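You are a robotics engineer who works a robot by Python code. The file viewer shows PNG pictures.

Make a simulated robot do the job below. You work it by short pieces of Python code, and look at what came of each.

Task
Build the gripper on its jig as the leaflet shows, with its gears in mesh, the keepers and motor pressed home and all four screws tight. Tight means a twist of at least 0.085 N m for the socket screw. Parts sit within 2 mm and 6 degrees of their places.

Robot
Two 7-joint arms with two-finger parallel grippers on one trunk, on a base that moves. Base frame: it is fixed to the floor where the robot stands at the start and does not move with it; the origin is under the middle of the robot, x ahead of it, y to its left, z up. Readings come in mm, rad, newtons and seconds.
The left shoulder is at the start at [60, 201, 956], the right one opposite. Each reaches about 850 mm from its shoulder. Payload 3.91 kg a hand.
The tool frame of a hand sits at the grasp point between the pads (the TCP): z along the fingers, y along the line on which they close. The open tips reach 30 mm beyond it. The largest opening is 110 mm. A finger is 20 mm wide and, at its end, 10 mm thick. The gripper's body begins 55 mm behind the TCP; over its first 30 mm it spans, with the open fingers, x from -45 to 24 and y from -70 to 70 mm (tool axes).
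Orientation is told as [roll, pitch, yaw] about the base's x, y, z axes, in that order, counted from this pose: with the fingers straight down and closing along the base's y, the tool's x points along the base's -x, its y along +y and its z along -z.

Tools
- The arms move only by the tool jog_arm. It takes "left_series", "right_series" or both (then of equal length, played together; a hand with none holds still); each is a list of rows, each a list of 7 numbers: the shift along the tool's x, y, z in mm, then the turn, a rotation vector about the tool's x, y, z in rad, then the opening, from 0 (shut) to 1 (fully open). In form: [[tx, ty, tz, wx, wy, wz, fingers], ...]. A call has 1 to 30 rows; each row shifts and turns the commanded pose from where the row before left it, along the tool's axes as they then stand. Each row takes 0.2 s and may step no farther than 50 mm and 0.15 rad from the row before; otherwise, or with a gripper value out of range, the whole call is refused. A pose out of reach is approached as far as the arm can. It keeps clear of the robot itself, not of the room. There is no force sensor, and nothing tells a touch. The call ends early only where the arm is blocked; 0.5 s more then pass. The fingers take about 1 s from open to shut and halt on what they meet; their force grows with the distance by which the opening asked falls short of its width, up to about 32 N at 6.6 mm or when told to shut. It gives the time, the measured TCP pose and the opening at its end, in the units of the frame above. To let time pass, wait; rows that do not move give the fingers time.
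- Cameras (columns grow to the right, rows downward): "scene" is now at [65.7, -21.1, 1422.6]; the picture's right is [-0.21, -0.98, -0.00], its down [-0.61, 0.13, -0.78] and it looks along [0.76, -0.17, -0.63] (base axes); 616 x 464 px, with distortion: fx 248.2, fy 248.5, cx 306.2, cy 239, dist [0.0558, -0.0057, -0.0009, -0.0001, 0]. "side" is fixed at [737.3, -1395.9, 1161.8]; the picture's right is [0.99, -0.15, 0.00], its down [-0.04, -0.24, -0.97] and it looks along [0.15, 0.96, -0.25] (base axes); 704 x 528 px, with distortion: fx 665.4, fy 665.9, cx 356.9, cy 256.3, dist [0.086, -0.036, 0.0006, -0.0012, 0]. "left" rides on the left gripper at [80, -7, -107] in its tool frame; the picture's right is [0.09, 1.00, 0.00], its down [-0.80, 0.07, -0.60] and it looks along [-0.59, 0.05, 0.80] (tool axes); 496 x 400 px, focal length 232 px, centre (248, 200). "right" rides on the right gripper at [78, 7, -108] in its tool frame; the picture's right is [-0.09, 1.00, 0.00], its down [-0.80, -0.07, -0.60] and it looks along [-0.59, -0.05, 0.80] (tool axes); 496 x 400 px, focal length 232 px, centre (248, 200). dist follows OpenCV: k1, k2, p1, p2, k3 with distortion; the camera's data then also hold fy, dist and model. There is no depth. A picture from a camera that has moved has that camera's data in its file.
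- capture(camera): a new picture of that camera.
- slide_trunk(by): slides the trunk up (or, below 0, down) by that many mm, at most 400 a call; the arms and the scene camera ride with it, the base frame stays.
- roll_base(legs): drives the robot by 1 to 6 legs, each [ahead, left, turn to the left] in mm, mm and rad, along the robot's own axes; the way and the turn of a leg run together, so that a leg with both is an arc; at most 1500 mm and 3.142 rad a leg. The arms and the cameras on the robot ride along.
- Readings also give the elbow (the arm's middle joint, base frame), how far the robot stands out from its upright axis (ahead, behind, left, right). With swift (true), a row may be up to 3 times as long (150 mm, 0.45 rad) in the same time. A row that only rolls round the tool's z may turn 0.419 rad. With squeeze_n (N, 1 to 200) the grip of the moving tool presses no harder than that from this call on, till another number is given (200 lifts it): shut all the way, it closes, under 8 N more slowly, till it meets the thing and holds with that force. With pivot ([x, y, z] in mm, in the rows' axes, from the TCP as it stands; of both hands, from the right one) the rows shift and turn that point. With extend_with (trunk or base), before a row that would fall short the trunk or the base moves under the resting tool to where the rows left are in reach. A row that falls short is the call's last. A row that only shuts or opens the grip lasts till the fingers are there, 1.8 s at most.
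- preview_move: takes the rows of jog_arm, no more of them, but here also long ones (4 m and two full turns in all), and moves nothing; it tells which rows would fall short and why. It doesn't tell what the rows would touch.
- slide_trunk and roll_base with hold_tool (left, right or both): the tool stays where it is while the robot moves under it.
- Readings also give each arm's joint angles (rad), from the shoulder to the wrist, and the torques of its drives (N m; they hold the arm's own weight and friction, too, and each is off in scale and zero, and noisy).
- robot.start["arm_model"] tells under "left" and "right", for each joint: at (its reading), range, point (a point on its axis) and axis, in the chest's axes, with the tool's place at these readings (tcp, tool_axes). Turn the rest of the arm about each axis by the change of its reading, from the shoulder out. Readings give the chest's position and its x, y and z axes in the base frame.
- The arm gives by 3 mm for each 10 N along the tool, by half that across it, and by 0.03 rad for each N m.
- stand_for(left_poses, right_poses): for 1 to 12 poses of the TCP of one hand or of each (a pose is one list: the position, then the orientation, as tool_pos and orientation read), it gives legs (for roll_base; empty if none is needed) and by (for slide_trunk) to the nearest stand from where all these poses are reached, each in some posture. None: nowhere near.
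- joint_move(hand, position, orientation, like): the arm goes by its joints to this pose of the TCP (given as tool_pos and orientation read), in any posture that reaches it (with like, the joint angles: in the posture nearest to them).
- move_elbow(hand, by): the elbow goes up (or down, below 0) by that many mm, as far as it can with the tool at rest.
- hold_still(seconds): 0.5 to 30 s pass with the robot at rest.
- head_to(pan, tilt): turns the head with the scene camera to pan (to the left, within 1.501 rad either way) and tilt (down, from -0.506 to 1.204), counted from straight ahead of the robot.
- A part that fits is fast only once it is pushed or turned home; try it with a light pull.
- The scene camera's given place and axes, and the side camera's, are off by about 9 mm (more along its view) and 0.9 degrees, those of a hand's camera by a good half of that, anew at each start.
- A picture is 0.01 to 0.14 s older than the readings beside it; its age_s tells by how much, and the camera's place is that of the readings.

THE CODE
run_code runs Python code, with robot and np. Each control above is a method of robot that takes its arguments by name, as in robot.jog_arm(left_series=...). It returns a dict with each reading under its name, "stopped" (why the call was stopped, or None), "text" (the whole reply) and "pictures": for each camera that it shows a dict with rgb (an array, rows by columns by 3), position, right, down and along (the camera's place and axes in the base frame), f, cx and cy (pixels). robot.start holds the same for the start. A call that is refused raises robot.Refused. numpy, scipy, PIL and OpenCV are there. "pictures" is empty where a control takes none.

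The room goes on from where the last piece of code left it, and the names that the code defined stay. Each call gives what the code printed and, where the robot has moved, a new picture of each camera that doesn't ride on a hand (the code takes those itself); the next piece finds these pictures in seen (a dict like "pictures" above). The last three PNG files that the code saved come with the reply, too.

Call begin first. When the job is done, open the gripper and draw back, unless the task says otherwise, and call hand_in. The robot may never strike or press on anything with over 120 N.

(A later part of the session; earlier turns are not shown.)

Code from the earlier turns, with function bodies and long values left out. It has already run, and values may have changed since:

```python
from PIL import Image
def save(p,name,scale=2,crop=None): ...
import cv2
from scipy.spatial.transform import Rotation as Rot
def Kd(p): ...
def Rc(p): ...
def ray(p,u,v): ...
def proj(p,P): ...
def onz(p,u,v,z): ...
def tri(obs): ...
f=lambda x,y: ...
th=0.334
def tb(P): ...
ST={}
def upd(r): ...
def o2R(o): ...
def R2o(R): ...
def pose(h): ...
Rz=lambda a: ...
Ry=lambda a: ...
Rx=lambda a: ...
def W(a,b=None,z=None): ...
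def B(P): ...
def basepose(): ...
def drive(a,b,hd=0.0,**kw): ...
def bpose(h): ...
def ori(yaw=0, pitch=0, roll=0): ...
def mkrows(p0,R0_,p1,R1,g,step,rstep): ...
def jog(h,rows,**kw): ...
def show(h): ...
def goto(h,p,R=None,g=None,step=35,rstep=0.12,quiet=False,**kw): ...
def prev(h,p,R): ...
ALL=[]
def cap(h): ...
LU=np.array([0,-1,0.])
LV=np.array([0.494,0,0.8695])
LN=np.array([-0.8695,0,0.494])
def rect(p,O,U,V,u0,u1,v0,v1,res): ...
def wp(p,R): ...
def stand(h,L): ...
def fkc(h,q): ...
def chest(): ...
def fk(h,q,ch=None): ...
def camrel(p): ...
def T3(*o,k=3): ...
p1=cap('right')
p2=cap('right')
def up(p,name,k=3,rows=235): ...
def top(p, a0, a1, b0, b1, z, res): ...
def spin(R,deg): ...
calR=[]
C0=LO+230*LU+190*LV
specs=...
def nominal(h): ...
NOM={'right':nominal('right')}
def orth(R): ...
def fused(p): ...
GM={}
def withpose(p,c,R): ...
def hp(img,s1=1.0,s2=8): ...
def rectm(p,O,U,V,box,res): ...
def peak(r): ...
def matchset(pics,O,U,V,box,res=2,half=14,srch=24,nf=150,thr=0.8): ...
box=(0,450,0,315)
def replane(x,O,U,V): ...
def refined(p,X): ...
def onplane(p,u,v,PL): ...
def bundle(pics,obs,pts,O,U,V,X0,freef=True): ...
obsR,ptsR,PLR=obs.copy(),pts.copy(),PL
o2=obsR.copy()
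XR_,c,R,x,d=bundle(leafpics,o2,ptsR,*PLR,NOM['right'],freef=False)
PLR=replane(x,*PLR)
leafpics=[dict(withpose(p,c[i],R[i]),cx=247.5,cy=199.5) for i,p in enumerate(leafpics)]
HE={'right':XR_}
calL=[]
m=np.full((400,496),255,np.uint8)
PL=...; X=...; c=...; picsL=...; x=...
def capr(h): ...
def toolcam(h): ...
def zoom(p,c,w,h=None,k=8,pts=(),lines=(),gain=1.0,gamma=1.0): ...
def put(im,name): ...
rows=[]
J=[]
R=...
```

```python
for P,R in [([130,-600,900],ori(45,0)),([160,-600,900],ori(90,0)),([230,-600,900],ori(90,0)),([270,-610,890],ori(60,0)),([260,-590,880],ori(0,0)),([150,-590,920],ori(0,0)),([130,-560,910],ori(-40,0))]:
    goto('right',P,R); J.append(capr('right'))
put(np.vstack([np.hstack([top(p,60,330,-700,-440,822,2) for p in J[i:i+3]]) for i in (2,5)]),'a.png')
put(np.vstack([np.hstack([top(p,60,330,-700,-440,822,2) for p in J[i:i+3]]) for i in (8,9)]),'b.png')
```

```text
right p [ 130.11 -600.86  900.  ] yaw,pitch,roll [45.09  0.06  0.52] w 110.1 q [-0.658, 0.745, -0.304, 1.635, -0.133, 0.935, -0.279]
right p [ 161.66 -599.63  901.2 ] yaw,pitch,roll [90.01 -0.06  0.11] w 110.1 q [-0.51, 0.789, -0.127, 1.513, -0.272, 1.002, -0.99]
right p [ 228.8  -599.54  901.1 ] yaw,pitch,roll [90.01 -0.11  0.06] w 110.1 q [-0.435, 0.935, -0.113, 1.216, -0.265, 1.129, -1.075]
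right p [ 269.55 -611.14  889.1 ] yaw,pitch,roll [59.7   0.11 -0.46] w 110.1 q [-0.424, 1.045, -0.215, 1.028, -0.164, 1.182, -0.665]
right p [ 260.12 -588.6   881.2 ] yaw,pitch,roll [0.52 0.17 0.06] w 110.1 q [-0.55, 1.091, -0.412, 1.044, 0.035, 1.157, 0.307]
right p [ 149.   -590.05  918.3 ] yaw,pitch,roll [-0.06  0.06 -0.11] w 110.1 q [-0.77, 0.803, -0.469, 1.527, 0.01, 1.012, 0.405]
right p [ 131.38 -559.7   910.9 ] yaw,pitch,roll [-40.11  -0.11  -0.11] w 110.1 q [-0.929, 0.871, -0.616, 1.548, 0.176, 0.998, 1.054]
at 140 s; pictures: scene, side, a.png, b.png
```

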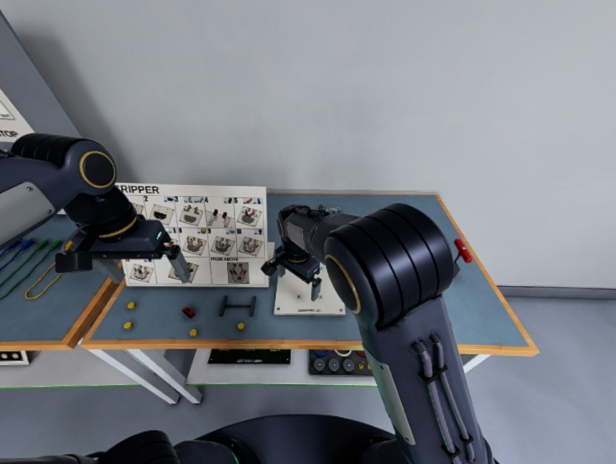

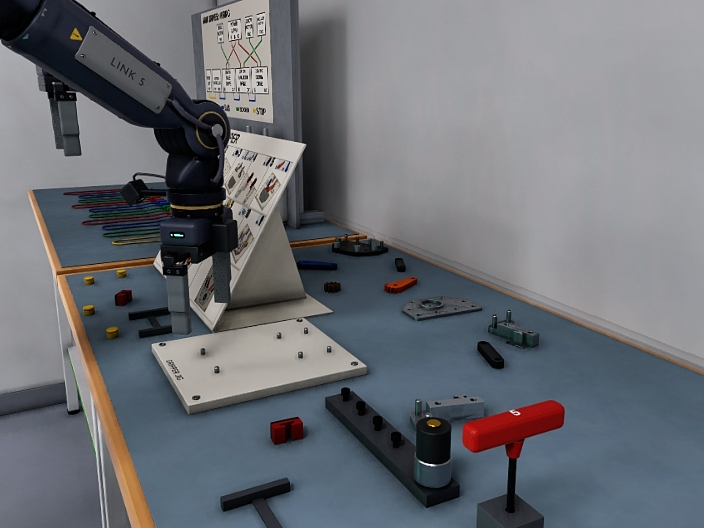

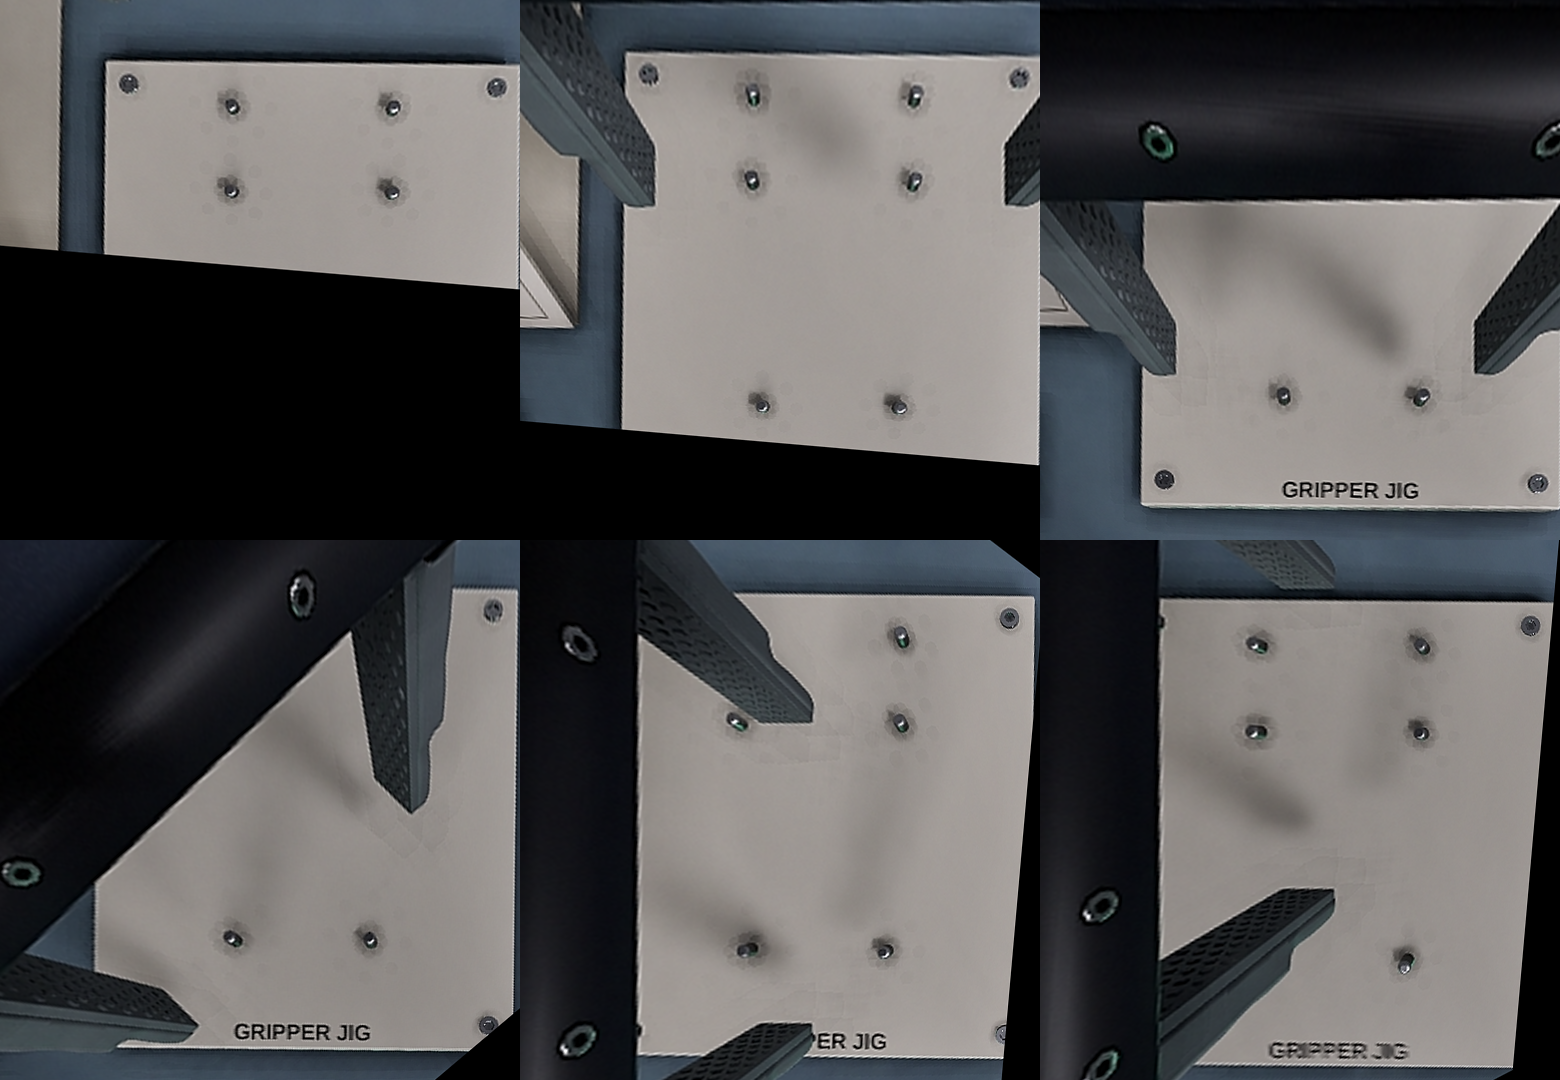

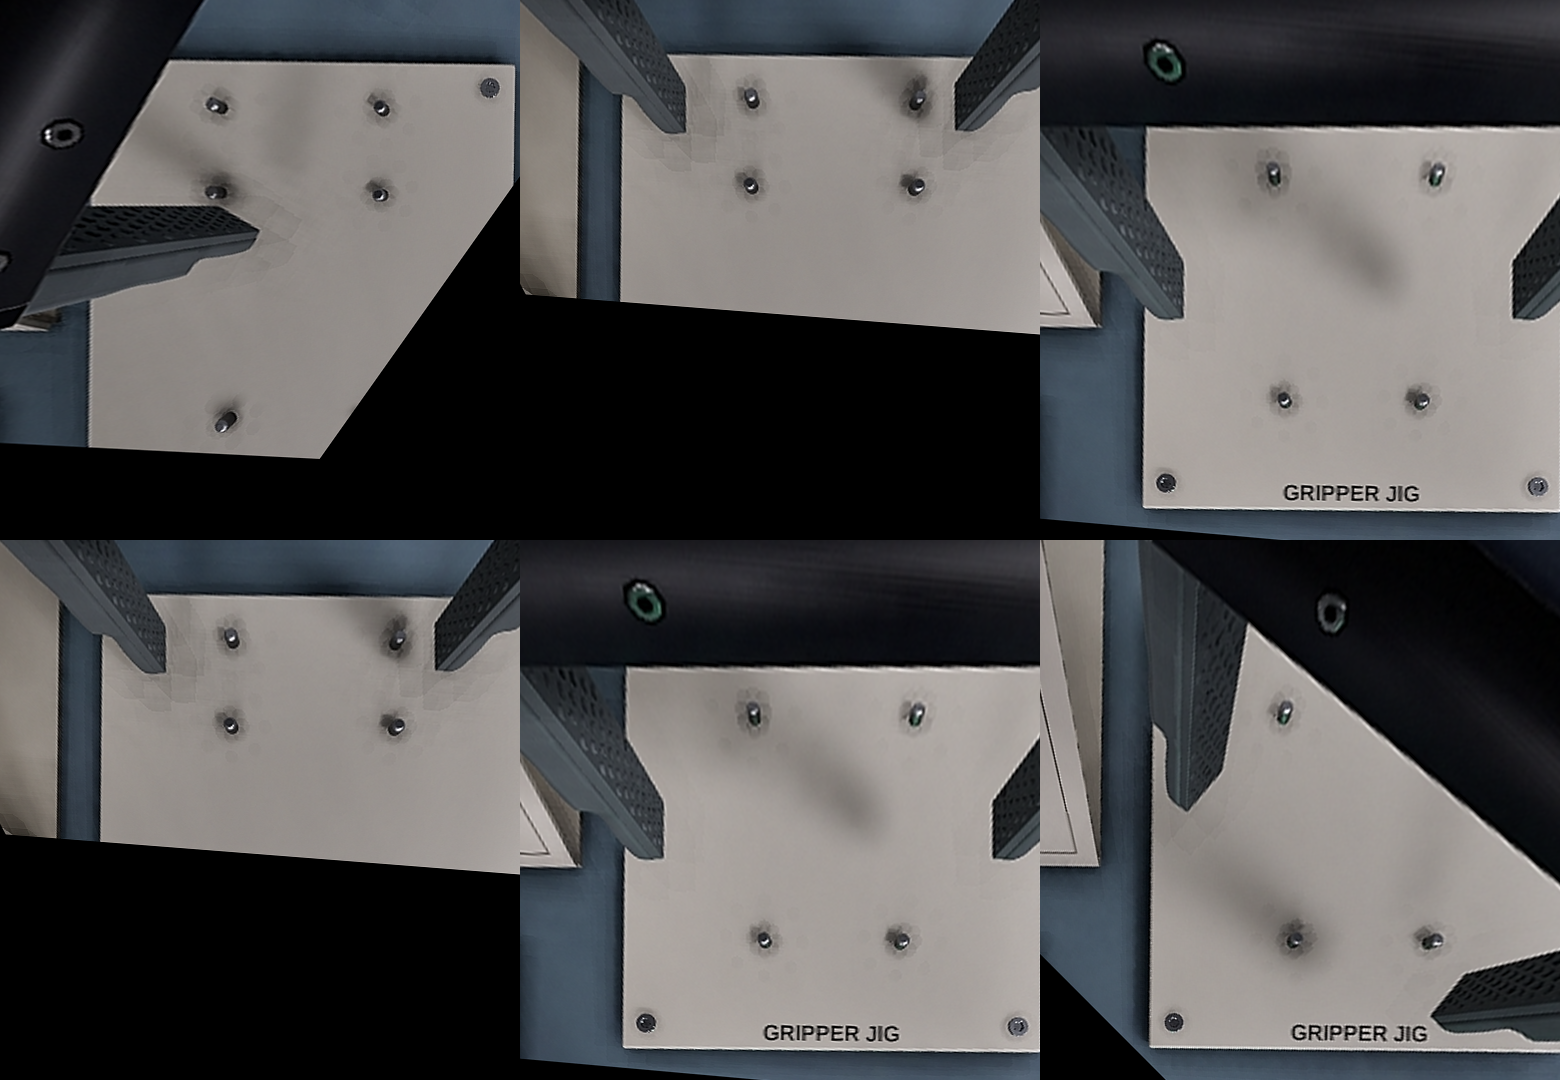

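```python
from scipy.ndimage import map_coordinates
def gray(p):
    if '_g' not in p: p['_g']=p['rgb'].astype(np.float32).mean(2)
    return p['_g']
def pj(p,P):
    Y=(np.asarray(P,float)-p['position'])@Rc(p); return Y[...,:2]/Y[...,2:]*p['f']+[p['cx'],p['cy']]
def vis(p,uv,mask=None):
    M=GM[p['cam']] if mask is None else mask
    u=np.round(uv[...,0]).astype(int);v=np.round(uv[...,1]).astype(int)
    ok=(u>3)&(u<492)&(v>3)&(v<396);return ok&(M[np.clip(v,0,399),np.clip(u,0,495)]>0)
def blob(p,P,r=4.6,dark=True):
    # centre of a round dark spot on a horizontal plane, by its outline
    P=np.array(P,float)
    for it in range(3):
        an=np.linspace(0,2*np.pi,40,endpoint=False);D=np.c_[np.cos(an),np.sin(an),0*an];rs=np.arange(r*0.6,r*1.7,0.05)
        uv=pj(p,P+D[:,None]*rs[None,:,None])
        if not vis(p,uv).all(): return None
        g=map_coordinates(gray(p),[uv[...,1],uv[...,0]],order=3);gr=np.gradient(g,axis=1)*(1 if dark else -1)
        rr=rs[gr.argmax(1)];A=np.c_[D[:,:2],np.ones(40)];w=np.ones(40)
        for k in range(5):
            s_=np.linalg.lstsq(A*w[:,None],rr*w,rcond=None)[0];e=rr-A@s_;w=1/np.sqrt(1+(e/0.15)**2)
        P[:2]+=s_[:2]
    return P,s_[2],np.median(abs(e))
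g0={'FL':(90,-502,(4,10,11)),'FR':(88,-688,(4,5,10)),'BL':(290,-504,(2,3)),'BR':(288,-688,(1,2,3,5,6,7,8))}
rough={'FL':[(4,125,479),(10,126,483),(11,134,482)],'FR':[(4,498,483),(5,488,485),(10,497,486)],'BL':[(2,128,83),(3,128,74)],'BR':[(2,497,88),(3,499,77),(5,493,70),(6,489,78),(7,490,85),(8,489,88)]}
JS={}
for k,L in rough.items():
    o=[]
    for j,x,y in L:
        b=blob(J[j],[330-y/2,-440-x/2,822])
        if b: o.append((J[j],*pj(J[j],b[0])))
    JS[k]=tri(o)[0];print(k,*tri(o))
```

```text
FL [  88.161 -506.728  833.489] [0.44, 0.53, 0.25]
FR [  86.461 -682.524  832.414] [0.18, 0.18]
BL [ 285.317 -507.754  832.299] [0.02, 0.02]
BR [ 283.38  -684.285  832.245] [0.14, 0.35, 0.46, 0.52, 0.57]
at 140 s; pictures: none, as the robot has not moved
```

```python
from scipy.spatial import ConvexHull
BODY={'right':np.array([[0,400],[0,250],[72,229],[88,226],[425,210],[448,230],[496,245],[496,400]]),'left':np.array([[0,400],[0,262],[48,226],[65,205],[85,208],[412,229],[426,245],[496,262],[496,400]])}
def gmask(p):
    if '_m' in p: return p['_m']
    h=p['cam'];tc=toolcam(h);m=np.full((400,496),255,np.uint8);cv2.fillPoly(m,[BODY[h]],0);w=max(p['w'],0)/2
    for sg in(-1,1):
        for y1,z0,z1 in((10.5,5,30),(19,-55,8)):
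            P=np.array([[x,sg*y,z] for x in(-10.5,10.5) for y in(w-0.3,w+y1) for z in(z0,z1)]);uv=pj(tc,P)
            cv2.fillConvexPoly(m,np.round(uv[ConvexHull(uv).vertices]).astype(np.int32),0)
    p['_m']=cv2.erode(m,np.ones((3,3),np.uint8));return p['_m']
# primitives: return points, tangents (so that normal = outward), polarity (+1: outside brighter, -1: outside darker, 0: any)
def seg(A,Bq,n,pol=0,m=0.06):
    A=np.array(A,float);Bq=np.array(Bq,float);t=np.linspace(m,1-m,n)[:,None]
    return A+(Bq-A)*t,np.tile((Bq-A)/np.linalg.norm(Bq-A),(n,1)),np.full(n,pol)
def circ(C,r,n=24,pol=0,cam=None,arc=None,span=75,a0=None):
    C=np.array(C,float)
    if arc is None and a0 is None: an=np.linspace(0,2*np.pi,n,endpoint=False)
    else:
        if a0 is None: a0=np.arctan2(cam[1]-C[1],cam[0]-C[0])+(np.pi if arc=='far' else 0)
        an=a0+np.radians(np.linspace(-span,span,n))
    return C+r*np.c_[np.cos(an),np.sin(an),0*an],np.c_[-np.sin(an),np.cos(an),0*an],np.full(n,pol)
def cyl(C,r,z0,z1,cam,n=5,pol=0):
    d=np.array(cam[:2])-np.array(C[:2]);L=np.linalg.norm(d);a0=np.arctan2(d[1],d[0]);da=np.arccos(min(r/L,1));o=[]
    for sg in(1,-1):
        q=np.array(C[:2])+r*np.array([np.cos(a0+sg*da),np.sin(a0+sg*da)])
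        o.append(seg([*q,z0],[*q,z1],n,pol,0) if sg>0 else seg([*q,z1],[*q,z0],n,pol,0))
    return cat(o)
def cat(L): return tuple(np.concatenate([l[i] for l in L]) for i in range(3))
def xf(e,R,t): return e[0]@R.T+t,e[1]@R.T,e[2]
def chan(p,ch):
    k='_c'+str(ch)
    if k not in p:
        im=p['rgb'].astype(np.float32)
        g=im.mean(2) if ch is None else im@np.array(ch,np.float32)
        from scipy.ndimage import spline_filter
        p[k]=spline_filter(cv2.GaussianBlur(g,(0,0),0.45),3)
    return p[k]
def findedge(p,e,w,ch=None,mask=True,mingrad=3):
    P,T,pol=e;uv=pj(p,P);t=pj(p,P+0.05*T)-uv;t/=np.linalg.norm(t,axis=1,keepdims=True)+1e-12
    n=np.c_[-t[:,1],t[:,0]]   # outward for a counter-clockwise outline seen from above
    s_=np.arange(-w-0.3,w+0.31,0.1);g=0
    for dt in(-0.5,0,0.5):
        S=uv[:,None]+n[:,None]*s_[None,:,None]+t[:,None]*dt
        g=g+map_coordinates(chan(p,ch),[S[...,1],S[...,0]],order=3,prefilter=False,mode='nearest')/3
    d=np.gradient(g,0.1,axis=1);d=np.where(pol[:,None]==0,abs(d),d*pol[:,None])
    pk=(d[:,1:-1]>=d[:,:-2])&(d[:,1:-1]>d[:,2:]);sc_=np.where(pk,d[:,1:-1]*np.exp(-0.5*(s_[1:-1]/(w*0.9))**2),0)
    i=sc_.argmax(1)+1;r=np.arange(len(i));den=d[r,i-1]-2*d[r,i]+d[r,i+1]
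    off=s_[i]+0.1*np.clip((d[r,i-1]-d[r,i+1])/(2*np.where(abs(den)<1e-9,-1,den)),-1,1)
    q=uv+n*off[:,None];ok=(sc_.max(1)>0)&(d[r,i]>mingrad)
    M=gmask(p) if mask is True else (np.ones((400,496)) if mask is False else mask)
    ok&=vis(p,uv+n*1.0,M)&vis(p,uv-n*1.0,M)&vis(p,q,M)
    return q,n,ok,d[r,i]
def shift(p,d):
    # small correction of the hand's pose, turning about the TCP
    dR=Rot.from_rotvec(d[3:]).as_matrix();q=withpose(p,p['ftp']+d[:3]+dR@(p['position']-p['ftp']),dR@Rc(p))
    q['ftp']=p['ftp']+d[:3];q['ftR']=dR@p['ftR'];return q
def fit(pics,model,x0,sd,ws=(2.5,1.5,1.0),camsd=(0.4,0.0007),ch=None,mask=True,sig=0.25,verbose=True,mingrad=3):
    # model(x,p) -> edges in the bench frame
    x0=np.array(x0,float);sd=np.array(sd,float)*np.ones(len(x0));nx=len(x0);n=len(pics);x=x0.copy();D=np.zeros((n,6))
    cs=np.array([camsd[0]]*3+[camsd[1]]*3) if camsd else np.full(6,1e-7)
    for p in pics: chan(p,ch);gmask(p)
    for w in ws:
        cur=[shift(p,D[j]) for j,p in enumerate(pics)]
        M=[findedge(p,model(x,p),w,ch,mask,mingrad) for p in cur]
        for it in range(4):
            A=np.diag(np.r_[1/sd**2,np.tile(1/cs**2,n)]);g=np.r_[(x-x0)/sd**2,(D/cs**2).ravel()];allr=[]
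            for j,p0 in enumerate(pics):
                q,nn,ok,st=M[j]
                if ok.sum()==0: continue
                def rs(x_,d_):
                    p=shift(p0,d_);return ((pj(p,model(x_,p)[0])-q)*nn).sum(1)[ok]
                r=rs(x,D[j]);Jm=np.zeros((len(r),nx+6*n))
                for k in range(nx):
                    if sd[k]<1e-5: continue
                    e=np.zeros(nx);e[k]=1e-3;Jm[:,k]=(rs(x+e,D[j])-r)/1e-3
                if camsd:
                  for k in range(6):
                    e=np.zeros(6);e[k]=1e-3 if k<3 else 1e-5;Jm[:,nx+6*j+k]=(rs(x,D[j]+e)-r)/e[k]
                sc_=max(sig*1.2,w/2.5 if it<2 else w/4);wt=1/(1+(r/sc_)**2)/sig**2*np.clip(st[ok]/15,0.1,1)
                A+=Jm.T@(Jm*wt[:,None]);g+=Jm.T@(wt*r);allr.append(r)
            dx=-np.linalg.solve(A,g);x+=dx[:nx];D+=dx[nx:].reshape(n,6)
    allr=np.concatenate(allr);C=np.sqrt(np.diag(np.linalg.inv(A)))
    if verbose: print('fit n',len(allr),'med',round(float(np.median(abs(allr))),3),'inl',round(float((abs(allr)<0.4).mean()),2),'\n x',x.round(2),'\n sd',C[:nx].round(2))
    return x,[shift(p,D[j]) for j,p in enumerate(pics)],D
def overlay(p,e,C=None,w=None,h=None,k=6,gamma=0.8,gain=1.0,rot=True):
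    uv=pj(p,e[0]) if e is not None else np.zeros((0,2))
    if C is None:
        u=uv[vis(p,uv,np.ones((400,496)))];c=(u.min(0)+u.max(0))/2
        if w is None: w,h=(u.max(0)-u.min(0)+16).astype(int)
    else: c=pj(p,C)
    h=h or w
    im=zoom(p,c,w,h,k,gamma=gamma,gain=gain);x0=int(round(c[0]-w/2));y0=int(round(c[1]-h/2))
    for q in ((uv-[x0,y0]+0.5)*k-0.5):
        if abs(q).max()<5000: cv2.circle(im,(int(round(q[0]*8)),int(round(q[1]*8))),9,(0,255,0),-1,cv2.LINE_AA,3)
    return np.ascontiguousarray(np.rot90(im,2)) if rot else im
def grid(ims,nc):
    H=max(i.shape[0] for i in ims);Wd=max(i.shape[1] for i in ims);nr=-(-len(ims)//nc);o=np.zeros((nr*(H+4),nc*(Wd+4),3),np.uint8)
    for k,i in enumerate(ims): y=(k//nc)*(H+4);x=(k%nc)*(Wd+4);o[y:y+i.shape[0],x:x+i.shape[1]]=i
    return o
def jigedges(cam,ha,hb,sa,sb,sr,sz):
    cs=[(-ha,-hb),(ha,-hb),(ha,hb),(-ha,hb)];L=[]
    for i in range(4): L.append(seg([*cs[i],0],[*cs[(i+1)%4],0],40,-1,0.02))
    for u in(-1,1):
        for v in(-1,1): L.append(circ([u*sa,v*sb,sz],sr,24,1))
    return L
def jm(x,p):
    R=Rz(np.radians(x[3]));t=x[:3];cam=(p['position']-t)@R
    return xf(cat(jigedges(cam,*x[4:10])),R,t)
xj,Jf,D=fit(J[1:],jm,[185.8,-595.3,832,-0.5,110,100,98.5,88,4.5,0.3],[3,3,3,1,2,2,2,2,1,1])
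print(D[:,:3])
put(overlay(Jf[2],jm(xj,Jf[2]),k=5),'a.png')
put(grid([overlay(p,None,C,24,k=12) for p,C in [(Jf[1],[275,-556,836]),(Jf[2],[275,-556,836]),(Jf[6],[275,-556,836]),(Jf[8],[275,-556,836]),(Jf[3],[128,-562,836]),(Jf[5],[128,-562,836]),(Jf[6],[128,-629,836]),(Jf[7],[128,-562,836])]],4),'b.png')
```

```text
fit n 1068 med 0.088 inl 0.94 
 x [ 185.47 -595.38  831.69   -0.59  110.04   99.82   98.16   87.92    4.6     1.8 ] 
 sd [0.13 0.13 0.27 0.01 0.14 0.13 0.13 0.12 0.01 0.06]
[[-0.445  0.112  0.102]
 [-0.215 -0.179  0.213]
 [ 0.288 -0.104 -0.195]
 [-0.125 -0.211  0.25 ]
 [ 0.051 -0.017  0.482]
 [-0.42  -0.385  0.324]
 [-0.288  0.161 -0.851]
 [ 0.277 -0.376 -0.041]
 [ 0.26  -0.231 -0.291]
 [ 0.471  0.778 -0.006]
 [ 0.15   0.455  0.018]]
at 140 s; pictures: a.png, b.png
```

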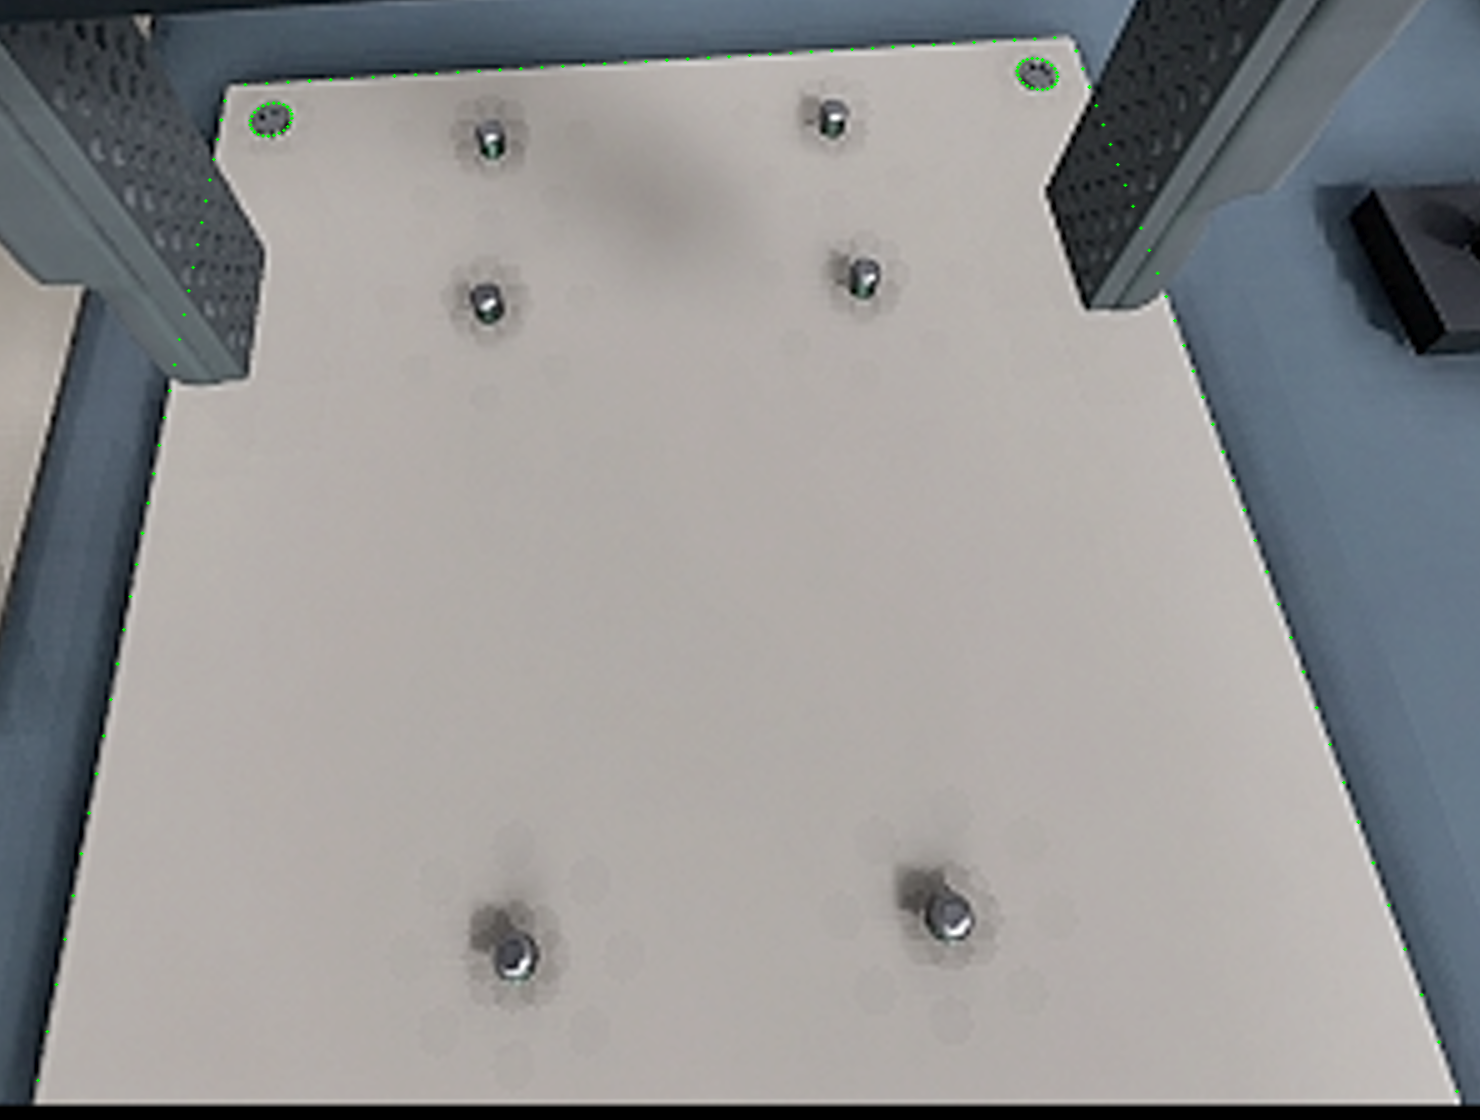

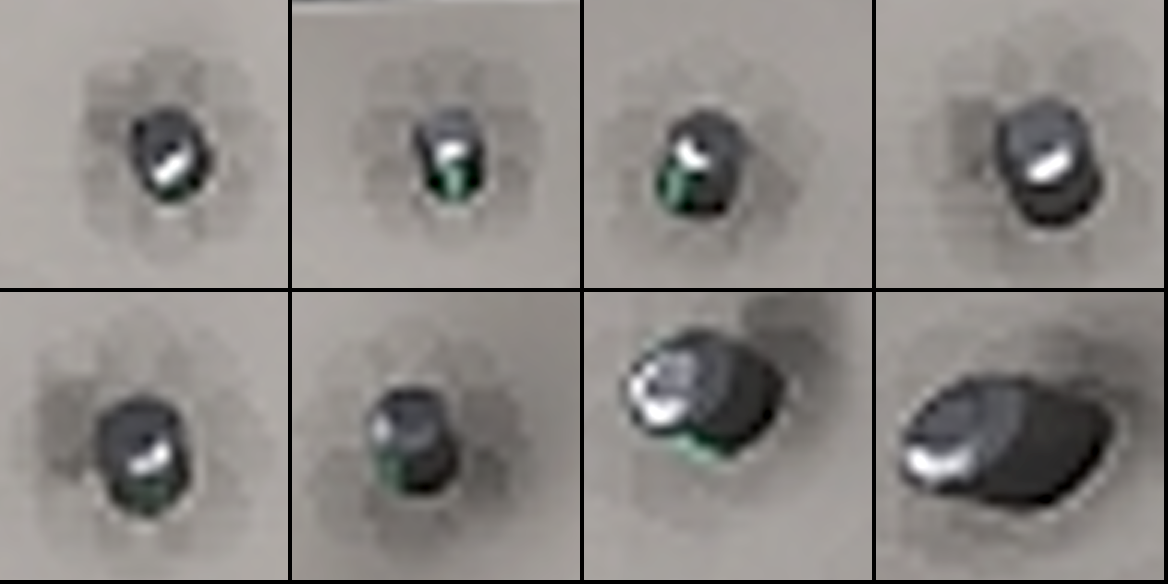

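```python
Rj=Rz(np.radians(xj[3]));tj=np.array([xj[0],xj[1],0])
OB=W(tj);th=th+np.radians(xj[3]);RB=Rz(th)
def conv(p):
    q={k:v for k,v in p.items()}
    for k in('position','tp','ftp'):
        if k in q:q[k]=(q[k]-tj)@Rj
    for k in('right','down','along'): q[k]=q[k]@Rj
    for k in('tR','ftR'):
        if k in q:q[k]=Rj.T@q[k]
    if 'raw' in q:q['raw']=conv(q['raw'])
    return q
J=[conv(p) for p in J];Jf=[conv(p) for p in Jf];leafpics=[conv(p) for p in leafpics];picsL=[conv(p) for p in picsL]
farp=[dict(refined(conv(p),HE['right']),cx=247.5,cy=199.5) for p in(p1,p2)]
LO=(PLR[0]-tj)@Rj;LU=PLR[1]@Rj;LV=PLR[2]@Rj;LN=np.cross(LU,LV)
print('leaflet',[ (LO+u*LU+v*LV).round(1) for u in(17.5,437.5) for v in(8,308)],basepose())
def pin(C,r,z0,z1,cam,ch=1.0,pol=1):
    return cat([cyl(C,r,z0+0.5,z1-ch,cam,4,pol),circ([C[0],C[1],z0],r,7,pol,cam,'near',70),circ([C[0],C[1],z1-ch],r,7,pol,cam,'far',70)])
pins0=[(-57,34),(-57,-34),(48.5,40),(48.5,-40),(90.5,40),(90.5,-40)]
def pm(x,p): return cat([pin(x[2*i:2*i+2],x[12],832,832+x[13],p['position']) for i in range(6)])
xp,_,_=fit(Jf,pm,[*np.ravel(pins0),3,8],[2]*12+[.5,2],camsd=None)
put(grid([overlay(p,pm(xp,p),C,24,k=12) for p,C in [(Jf[1],[90,40,836]),(Jf[2],[90,40,836]),(Jf[6],[90,40,836]),(Jf[8],[90,40,836]),(Jf[3],[-57,34,836]),(Jf[5],[-57,34,836]),(Jf[6],[-57,-34,836]),(Jf[7],[-57,34,836])]],4),'b.png')
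put(grid([top(farp[1],150,520,200,620,826,2.2),top(farp[0],150,520,-200,250,826,2.2)],2),'a.png')
```

```text
leaflet [array([-21.6, 545.7, 825.1]), array([ 128.4,  547.3, 1084.9]), array([-20.8, 125.7, 827.1]), array([ 129.3,  127.3, 1086.9])] [-517.548   18.028    0.014]
fit n 764 med 0.342 inl 0.56 
 x [-57.43  33.5  -57.13 -33.96  47.39  38.13  47.43 -37.93  90.02  38.91  89.97 -39.52   2.83   7.66] 
 sd [0.04 0.05 0.05 0.05 0.03 0.03 0.03 0.03 0.07 0.06 0.05 0.05 0.01 0.07]
at 140 s; pictures: b.png, a.png
```

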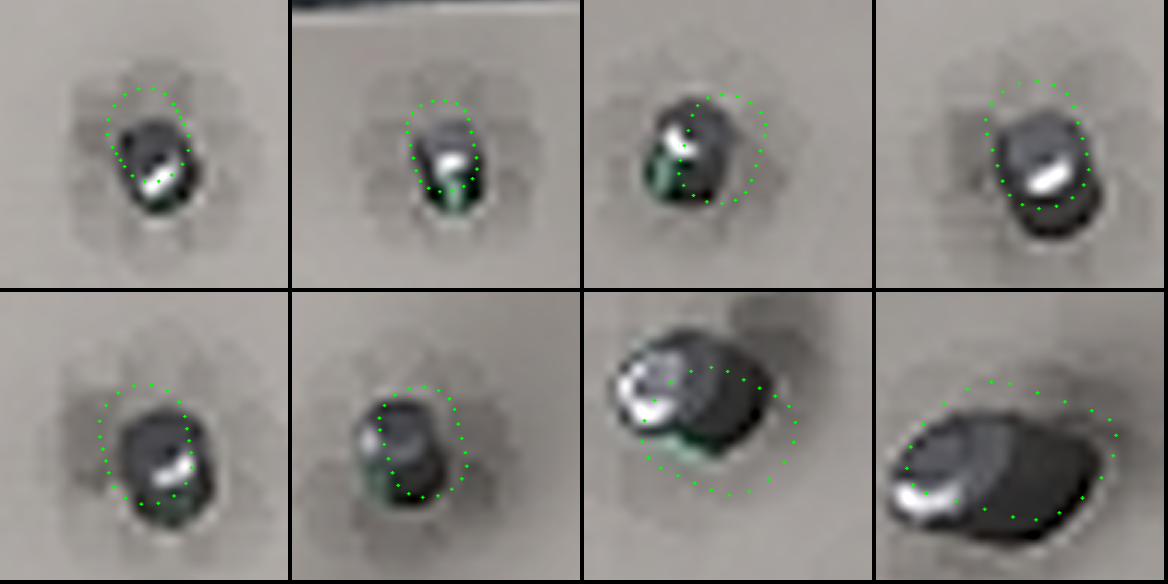

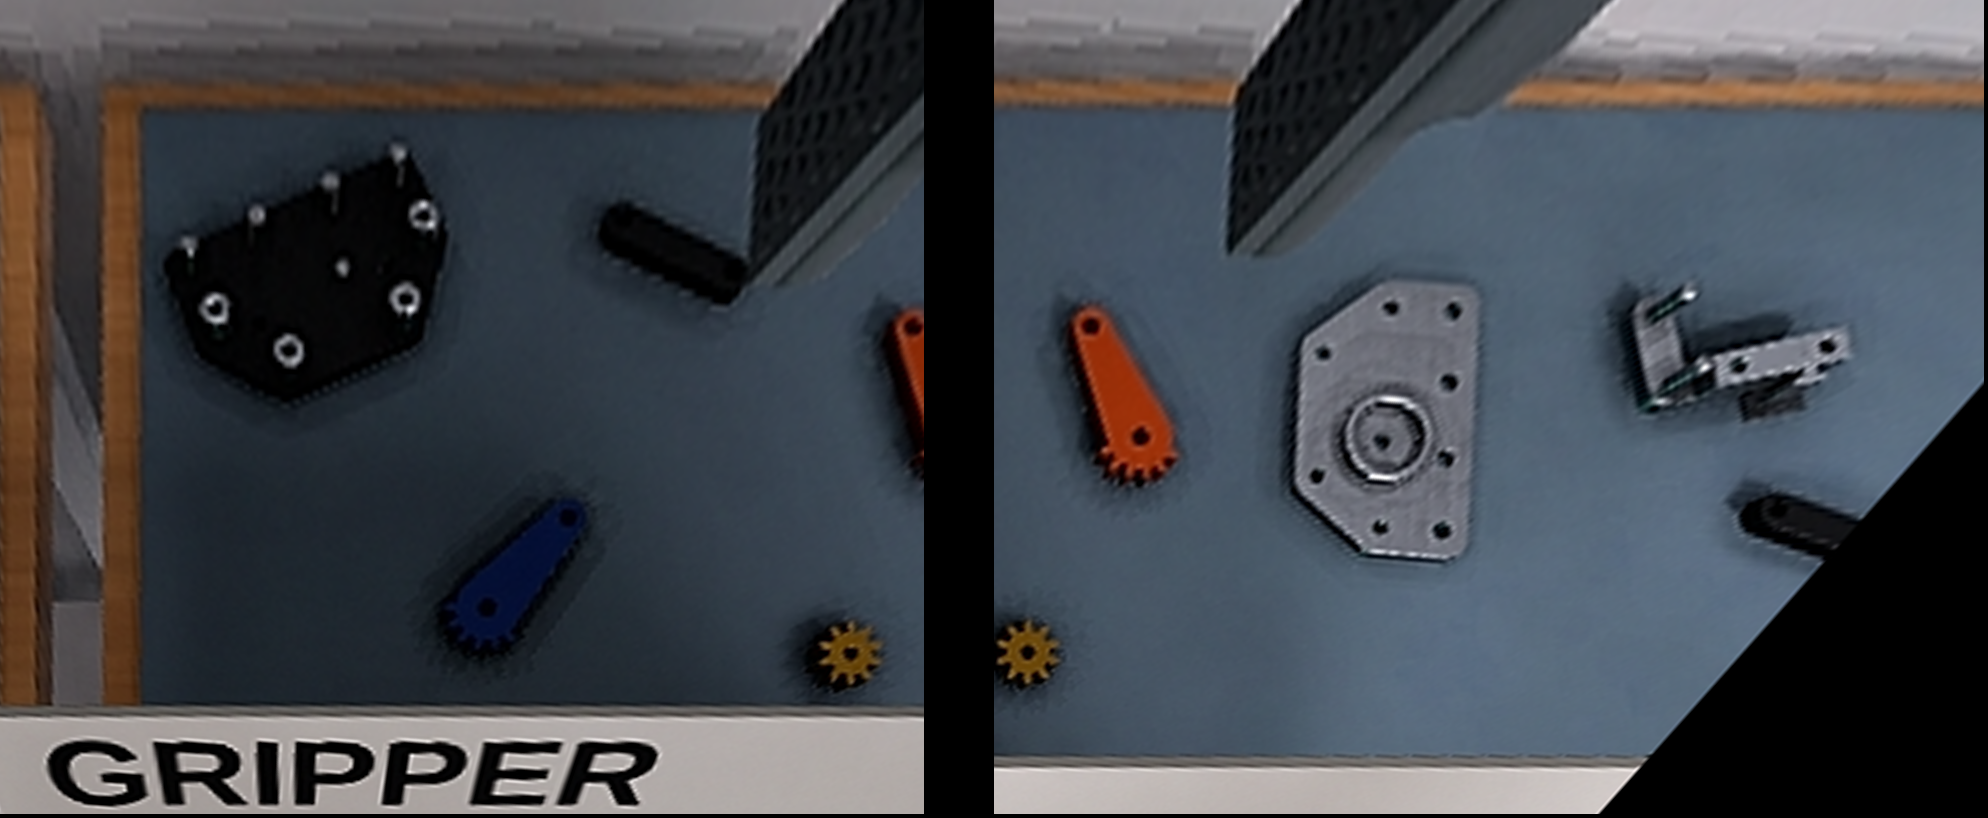

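```python
pins0=[(-59,32),(-59,-32),(47.4,38),(47.4,-38),(87.4,38),(87.4,-38)]
xp,_,_=fit(Jf,pm,[*np.ravel(pins0),2.9,7.5],[2]*12+[.5,2],camsd=None)
put(grid([overlay(p,pm(xp,p),C,24,k=12) for p,C in [(Jf[1],[87,38,836]),(Jf[2],[87,38,836]),(Jf[6],[87,38,836]),(Jf[8],[87,38,836]),(Jf[3],[-59,32,836]),(Jf[5],[-59,32,836]),(Jf[6],[-59,-32,836]),(Jf[7],[-59,32,836])]],4),'b.png')
put(grid([top(J[1],0,220,-380,-100,832,3.5),top(J[0],-120,220,-500,-100,832,2.5)],2),'a.png')
```

```text
fit n 906 med 0.176 inl 0.83 
 x [-58.86  32.16 -59.02 -31.96  47.36  38.09  47.31 -37.87  87.55  38.14  87.42 -37.86   2.91   7.84] 
 sd [0.03 0.03 0.03 0.03 0.03 0.03 0.02 0.02 0.04 0.04 0.03 0.03 0.01 0.05]
at 140 s; pictures: b.png
```

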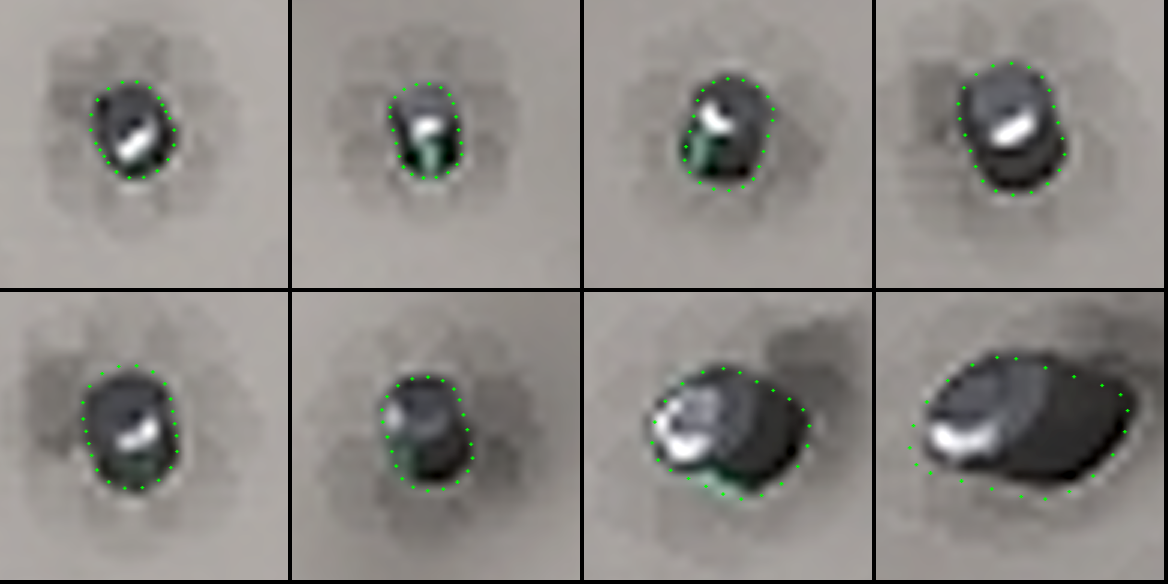

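```python
ZT=820.
def boxd(P,c,R,hs):
    q=np.abs((P-c)@R)-hs; return np.linalg.norm(np.maximum(q,0),axis=-1)+np.minimum(q.max(-1),0)
LR=np.array([LU,LV,LN]).T
OBS={'leaflet':(LO+227.5*LU+158*LV-3*LN,LR,np.array([210.5,151,4])),
     'leafsup':(np.array([90,336,880.]),np.eye(3),np.array([75,155,60.])),
     'leafsup2':(np.array([95,336,980.]),np.eye(3),np.array([30,155,45.])),
     'wall':(np.array([600,0,1000.]),np.eye(3),np.array([105,3000,1000.])),
     'panel':(np.array([330,1300,1100.]),np.eye(3),np.array([190,560,400.])),
     'key':(np.array([45,-435,885.]),np.eye(3),np.array([55,30,65.])),
     'motor':(np.array([50,-320,855.]),np.eye(3),np.array([18,18,35.]))}
def boxpts(x,y,z,st=8):
    g=[np.linspace(a,b,max(2,int(np.ceil((b-a)/st))+1)) for a,b in(x,y,z)];return np.array(np.meshgrid(*g)).reshape(3,-1).T
def handpts(w):
    L=[boxpts((-45,24),(-72,72),(-85,-55)),boxpts((-50,35),(-55,55),(-135,-85)),boxpts((60,102),(-28,28),(-142,-100)),boxpts((30,100),(-10,10),(-165,-135))]
    for sg in(-1,1):
        L+=[boxpts((-10,10),sorted((sg*w/2,sg*(w/2+10))),(8,30)),boxpts((-10,10),sorted((sg*w/2,sg*(w/2+18))),(-55,8))]
    return np.vstack(L)
def hclear(p,R,w,obs=None):
    P=handpts(w)@R.T+p; return {k:round(float(boxd(P,*o).min()),1) for k,o in (obs or OBS).items()}
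def aclear(h,q=None,ch=None):
    p,R,pts,_=fk(h,ST[h+'_joint angles'] if q is None else q,ch);t=np.linspace(0,1,30)[:,None];o={}
    for k,ob in OBS.items():
        o[k]=round(min(boxd(pts[1]+(pts[3]-pts[1])*t,*ob).min()-58,boxd(pts[3]+(pts[5]-pts[3])*t,*ob).min()-52,boxd(pts[5]+(p-100*R[:,2]-pts[5])*t,*ob).min()-50),1)
    return o
def near(h,lim=80):
    p,R=bpose(h);a=aclear(h);b=hclear(p,R,ST[h+'_width'])
    print(' arm',{k:float(v) for k,v in a.items() if v<lim},'hand',{k:v for k,v in b.items() if v<lim},'elbow',B(ST[h+'_elbow']).round(),'chest z',ST['chest position'][2])
show('right');near('right')
goto('right',[-60,0,1000],ori(0,0))
goto('right',[-170,-230,1080],ori(0,0))
upd(robot.slide_trunk(by=ST['trunk travel left (down, up)'][1]));print(ST['chest position'],ST['trunk travel left (down, up)'])
drive(-560,250,0)
drive(-560,250,np.pi/2)
upd(robot.head_to(pan=-1.4,tilt=0.9));show('right');show('left');print(ST['stands out'])
```

```text
right p [-54.46  35.13 910.9 ] yaw,pitch,roll [-39.52  -0.11  -0.11] w 110.1 q [-0.929, 0.871, -0.616, 1.548, 0.176, 0.998, 1.054]
 arm {} hand {'leaflet': 42.5} elbow [-301.  -62. 1287.] chest z 1010.0
right p [-59.31  -1.33 999.7 ] yaw,pitch,roll [ 0.13 -0.46  0.17] w 110.1 q [-0.864, 0.642, -0.508, 1.504, -0.017, 1.21, 0.44]
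right p [-170.74 -228.48 1077.6 ] yaw,pitch,roll [-0.33  0.34  0.11] w 110.1 q [-0.841, -0.087, -0.632, 1.841, -0.396, 1.452, 0.295]
[233.4, -721.7, 1145.5] [-590.0, 0.0]
base [-558.422  254.298    0.001]
base [-562.99   246.97     1.572]
right p [-310.1   590.79 1214.1 ] yaw,pitch,roll [89.06  0.23  0.11] w 110.1 q [-0.913, -0.089, -0.695, 1.843, -0.401, 1.452, 0.305]
left p [-839.58  599.97 1236.1 ] yaw,pitch,roll [90.2   0.34  0.06] w 110.0 q [-0.691, -0.07, -0.553, 1.738, -0.386, 1.513, 0.171]
[396.0, 287.0, 398.0, 410.0]
at 155 s; pictures: scene, side
```

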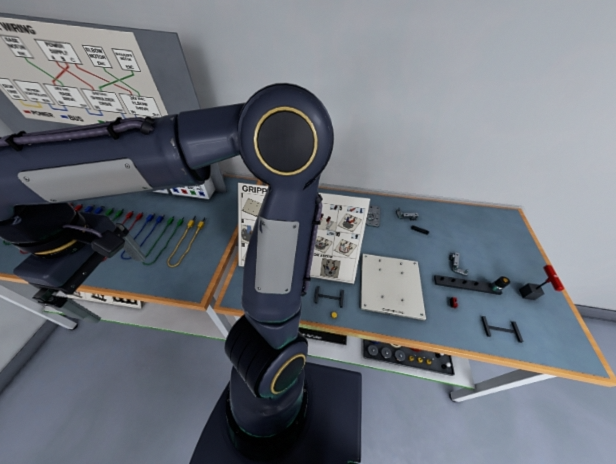

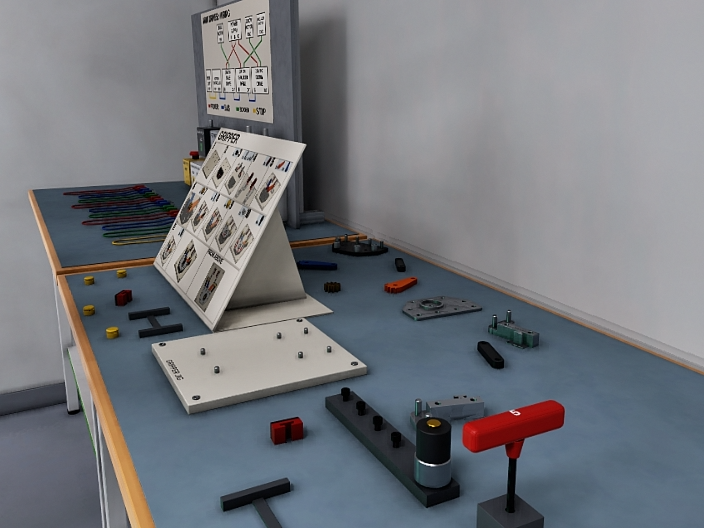

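```python
goto('right',[-170,560,1150],ori(20,-12));near('right')
pa=capr('right')
goto('right',[-110,420,1130],ori(0,-14));near('right')
pb=capr('right')
save(pa,'a.png',3,(0,0,496,240));save(pb,'b.png',3,(0,0,496,240))
```

```text
right p [-168.52  560.06 1149.9 ] yaw,pitch,roll [ 20.01 -11.86   0.17] w 110.1 q [-0.515, -0.021, -1.005, 1.798, -0.19, 1.347, 0.789]
 arm {} hand {} elbow [-237.  302. 1461.] chest z 1146.1
right p [-111.24  419.86 1129.7 ] yaw,pitch,roll [ -0.1  -13.98  -0.23] w 110.1 q [-0.278, -0.471, -0.962, 1.946, -0.475, 1.429, 0.99]
 arm {} hand {} elbow [-216.  161. 1416.] chest z 1146.1
at 160 s; pictures: scene, side, a.png, b.png
```

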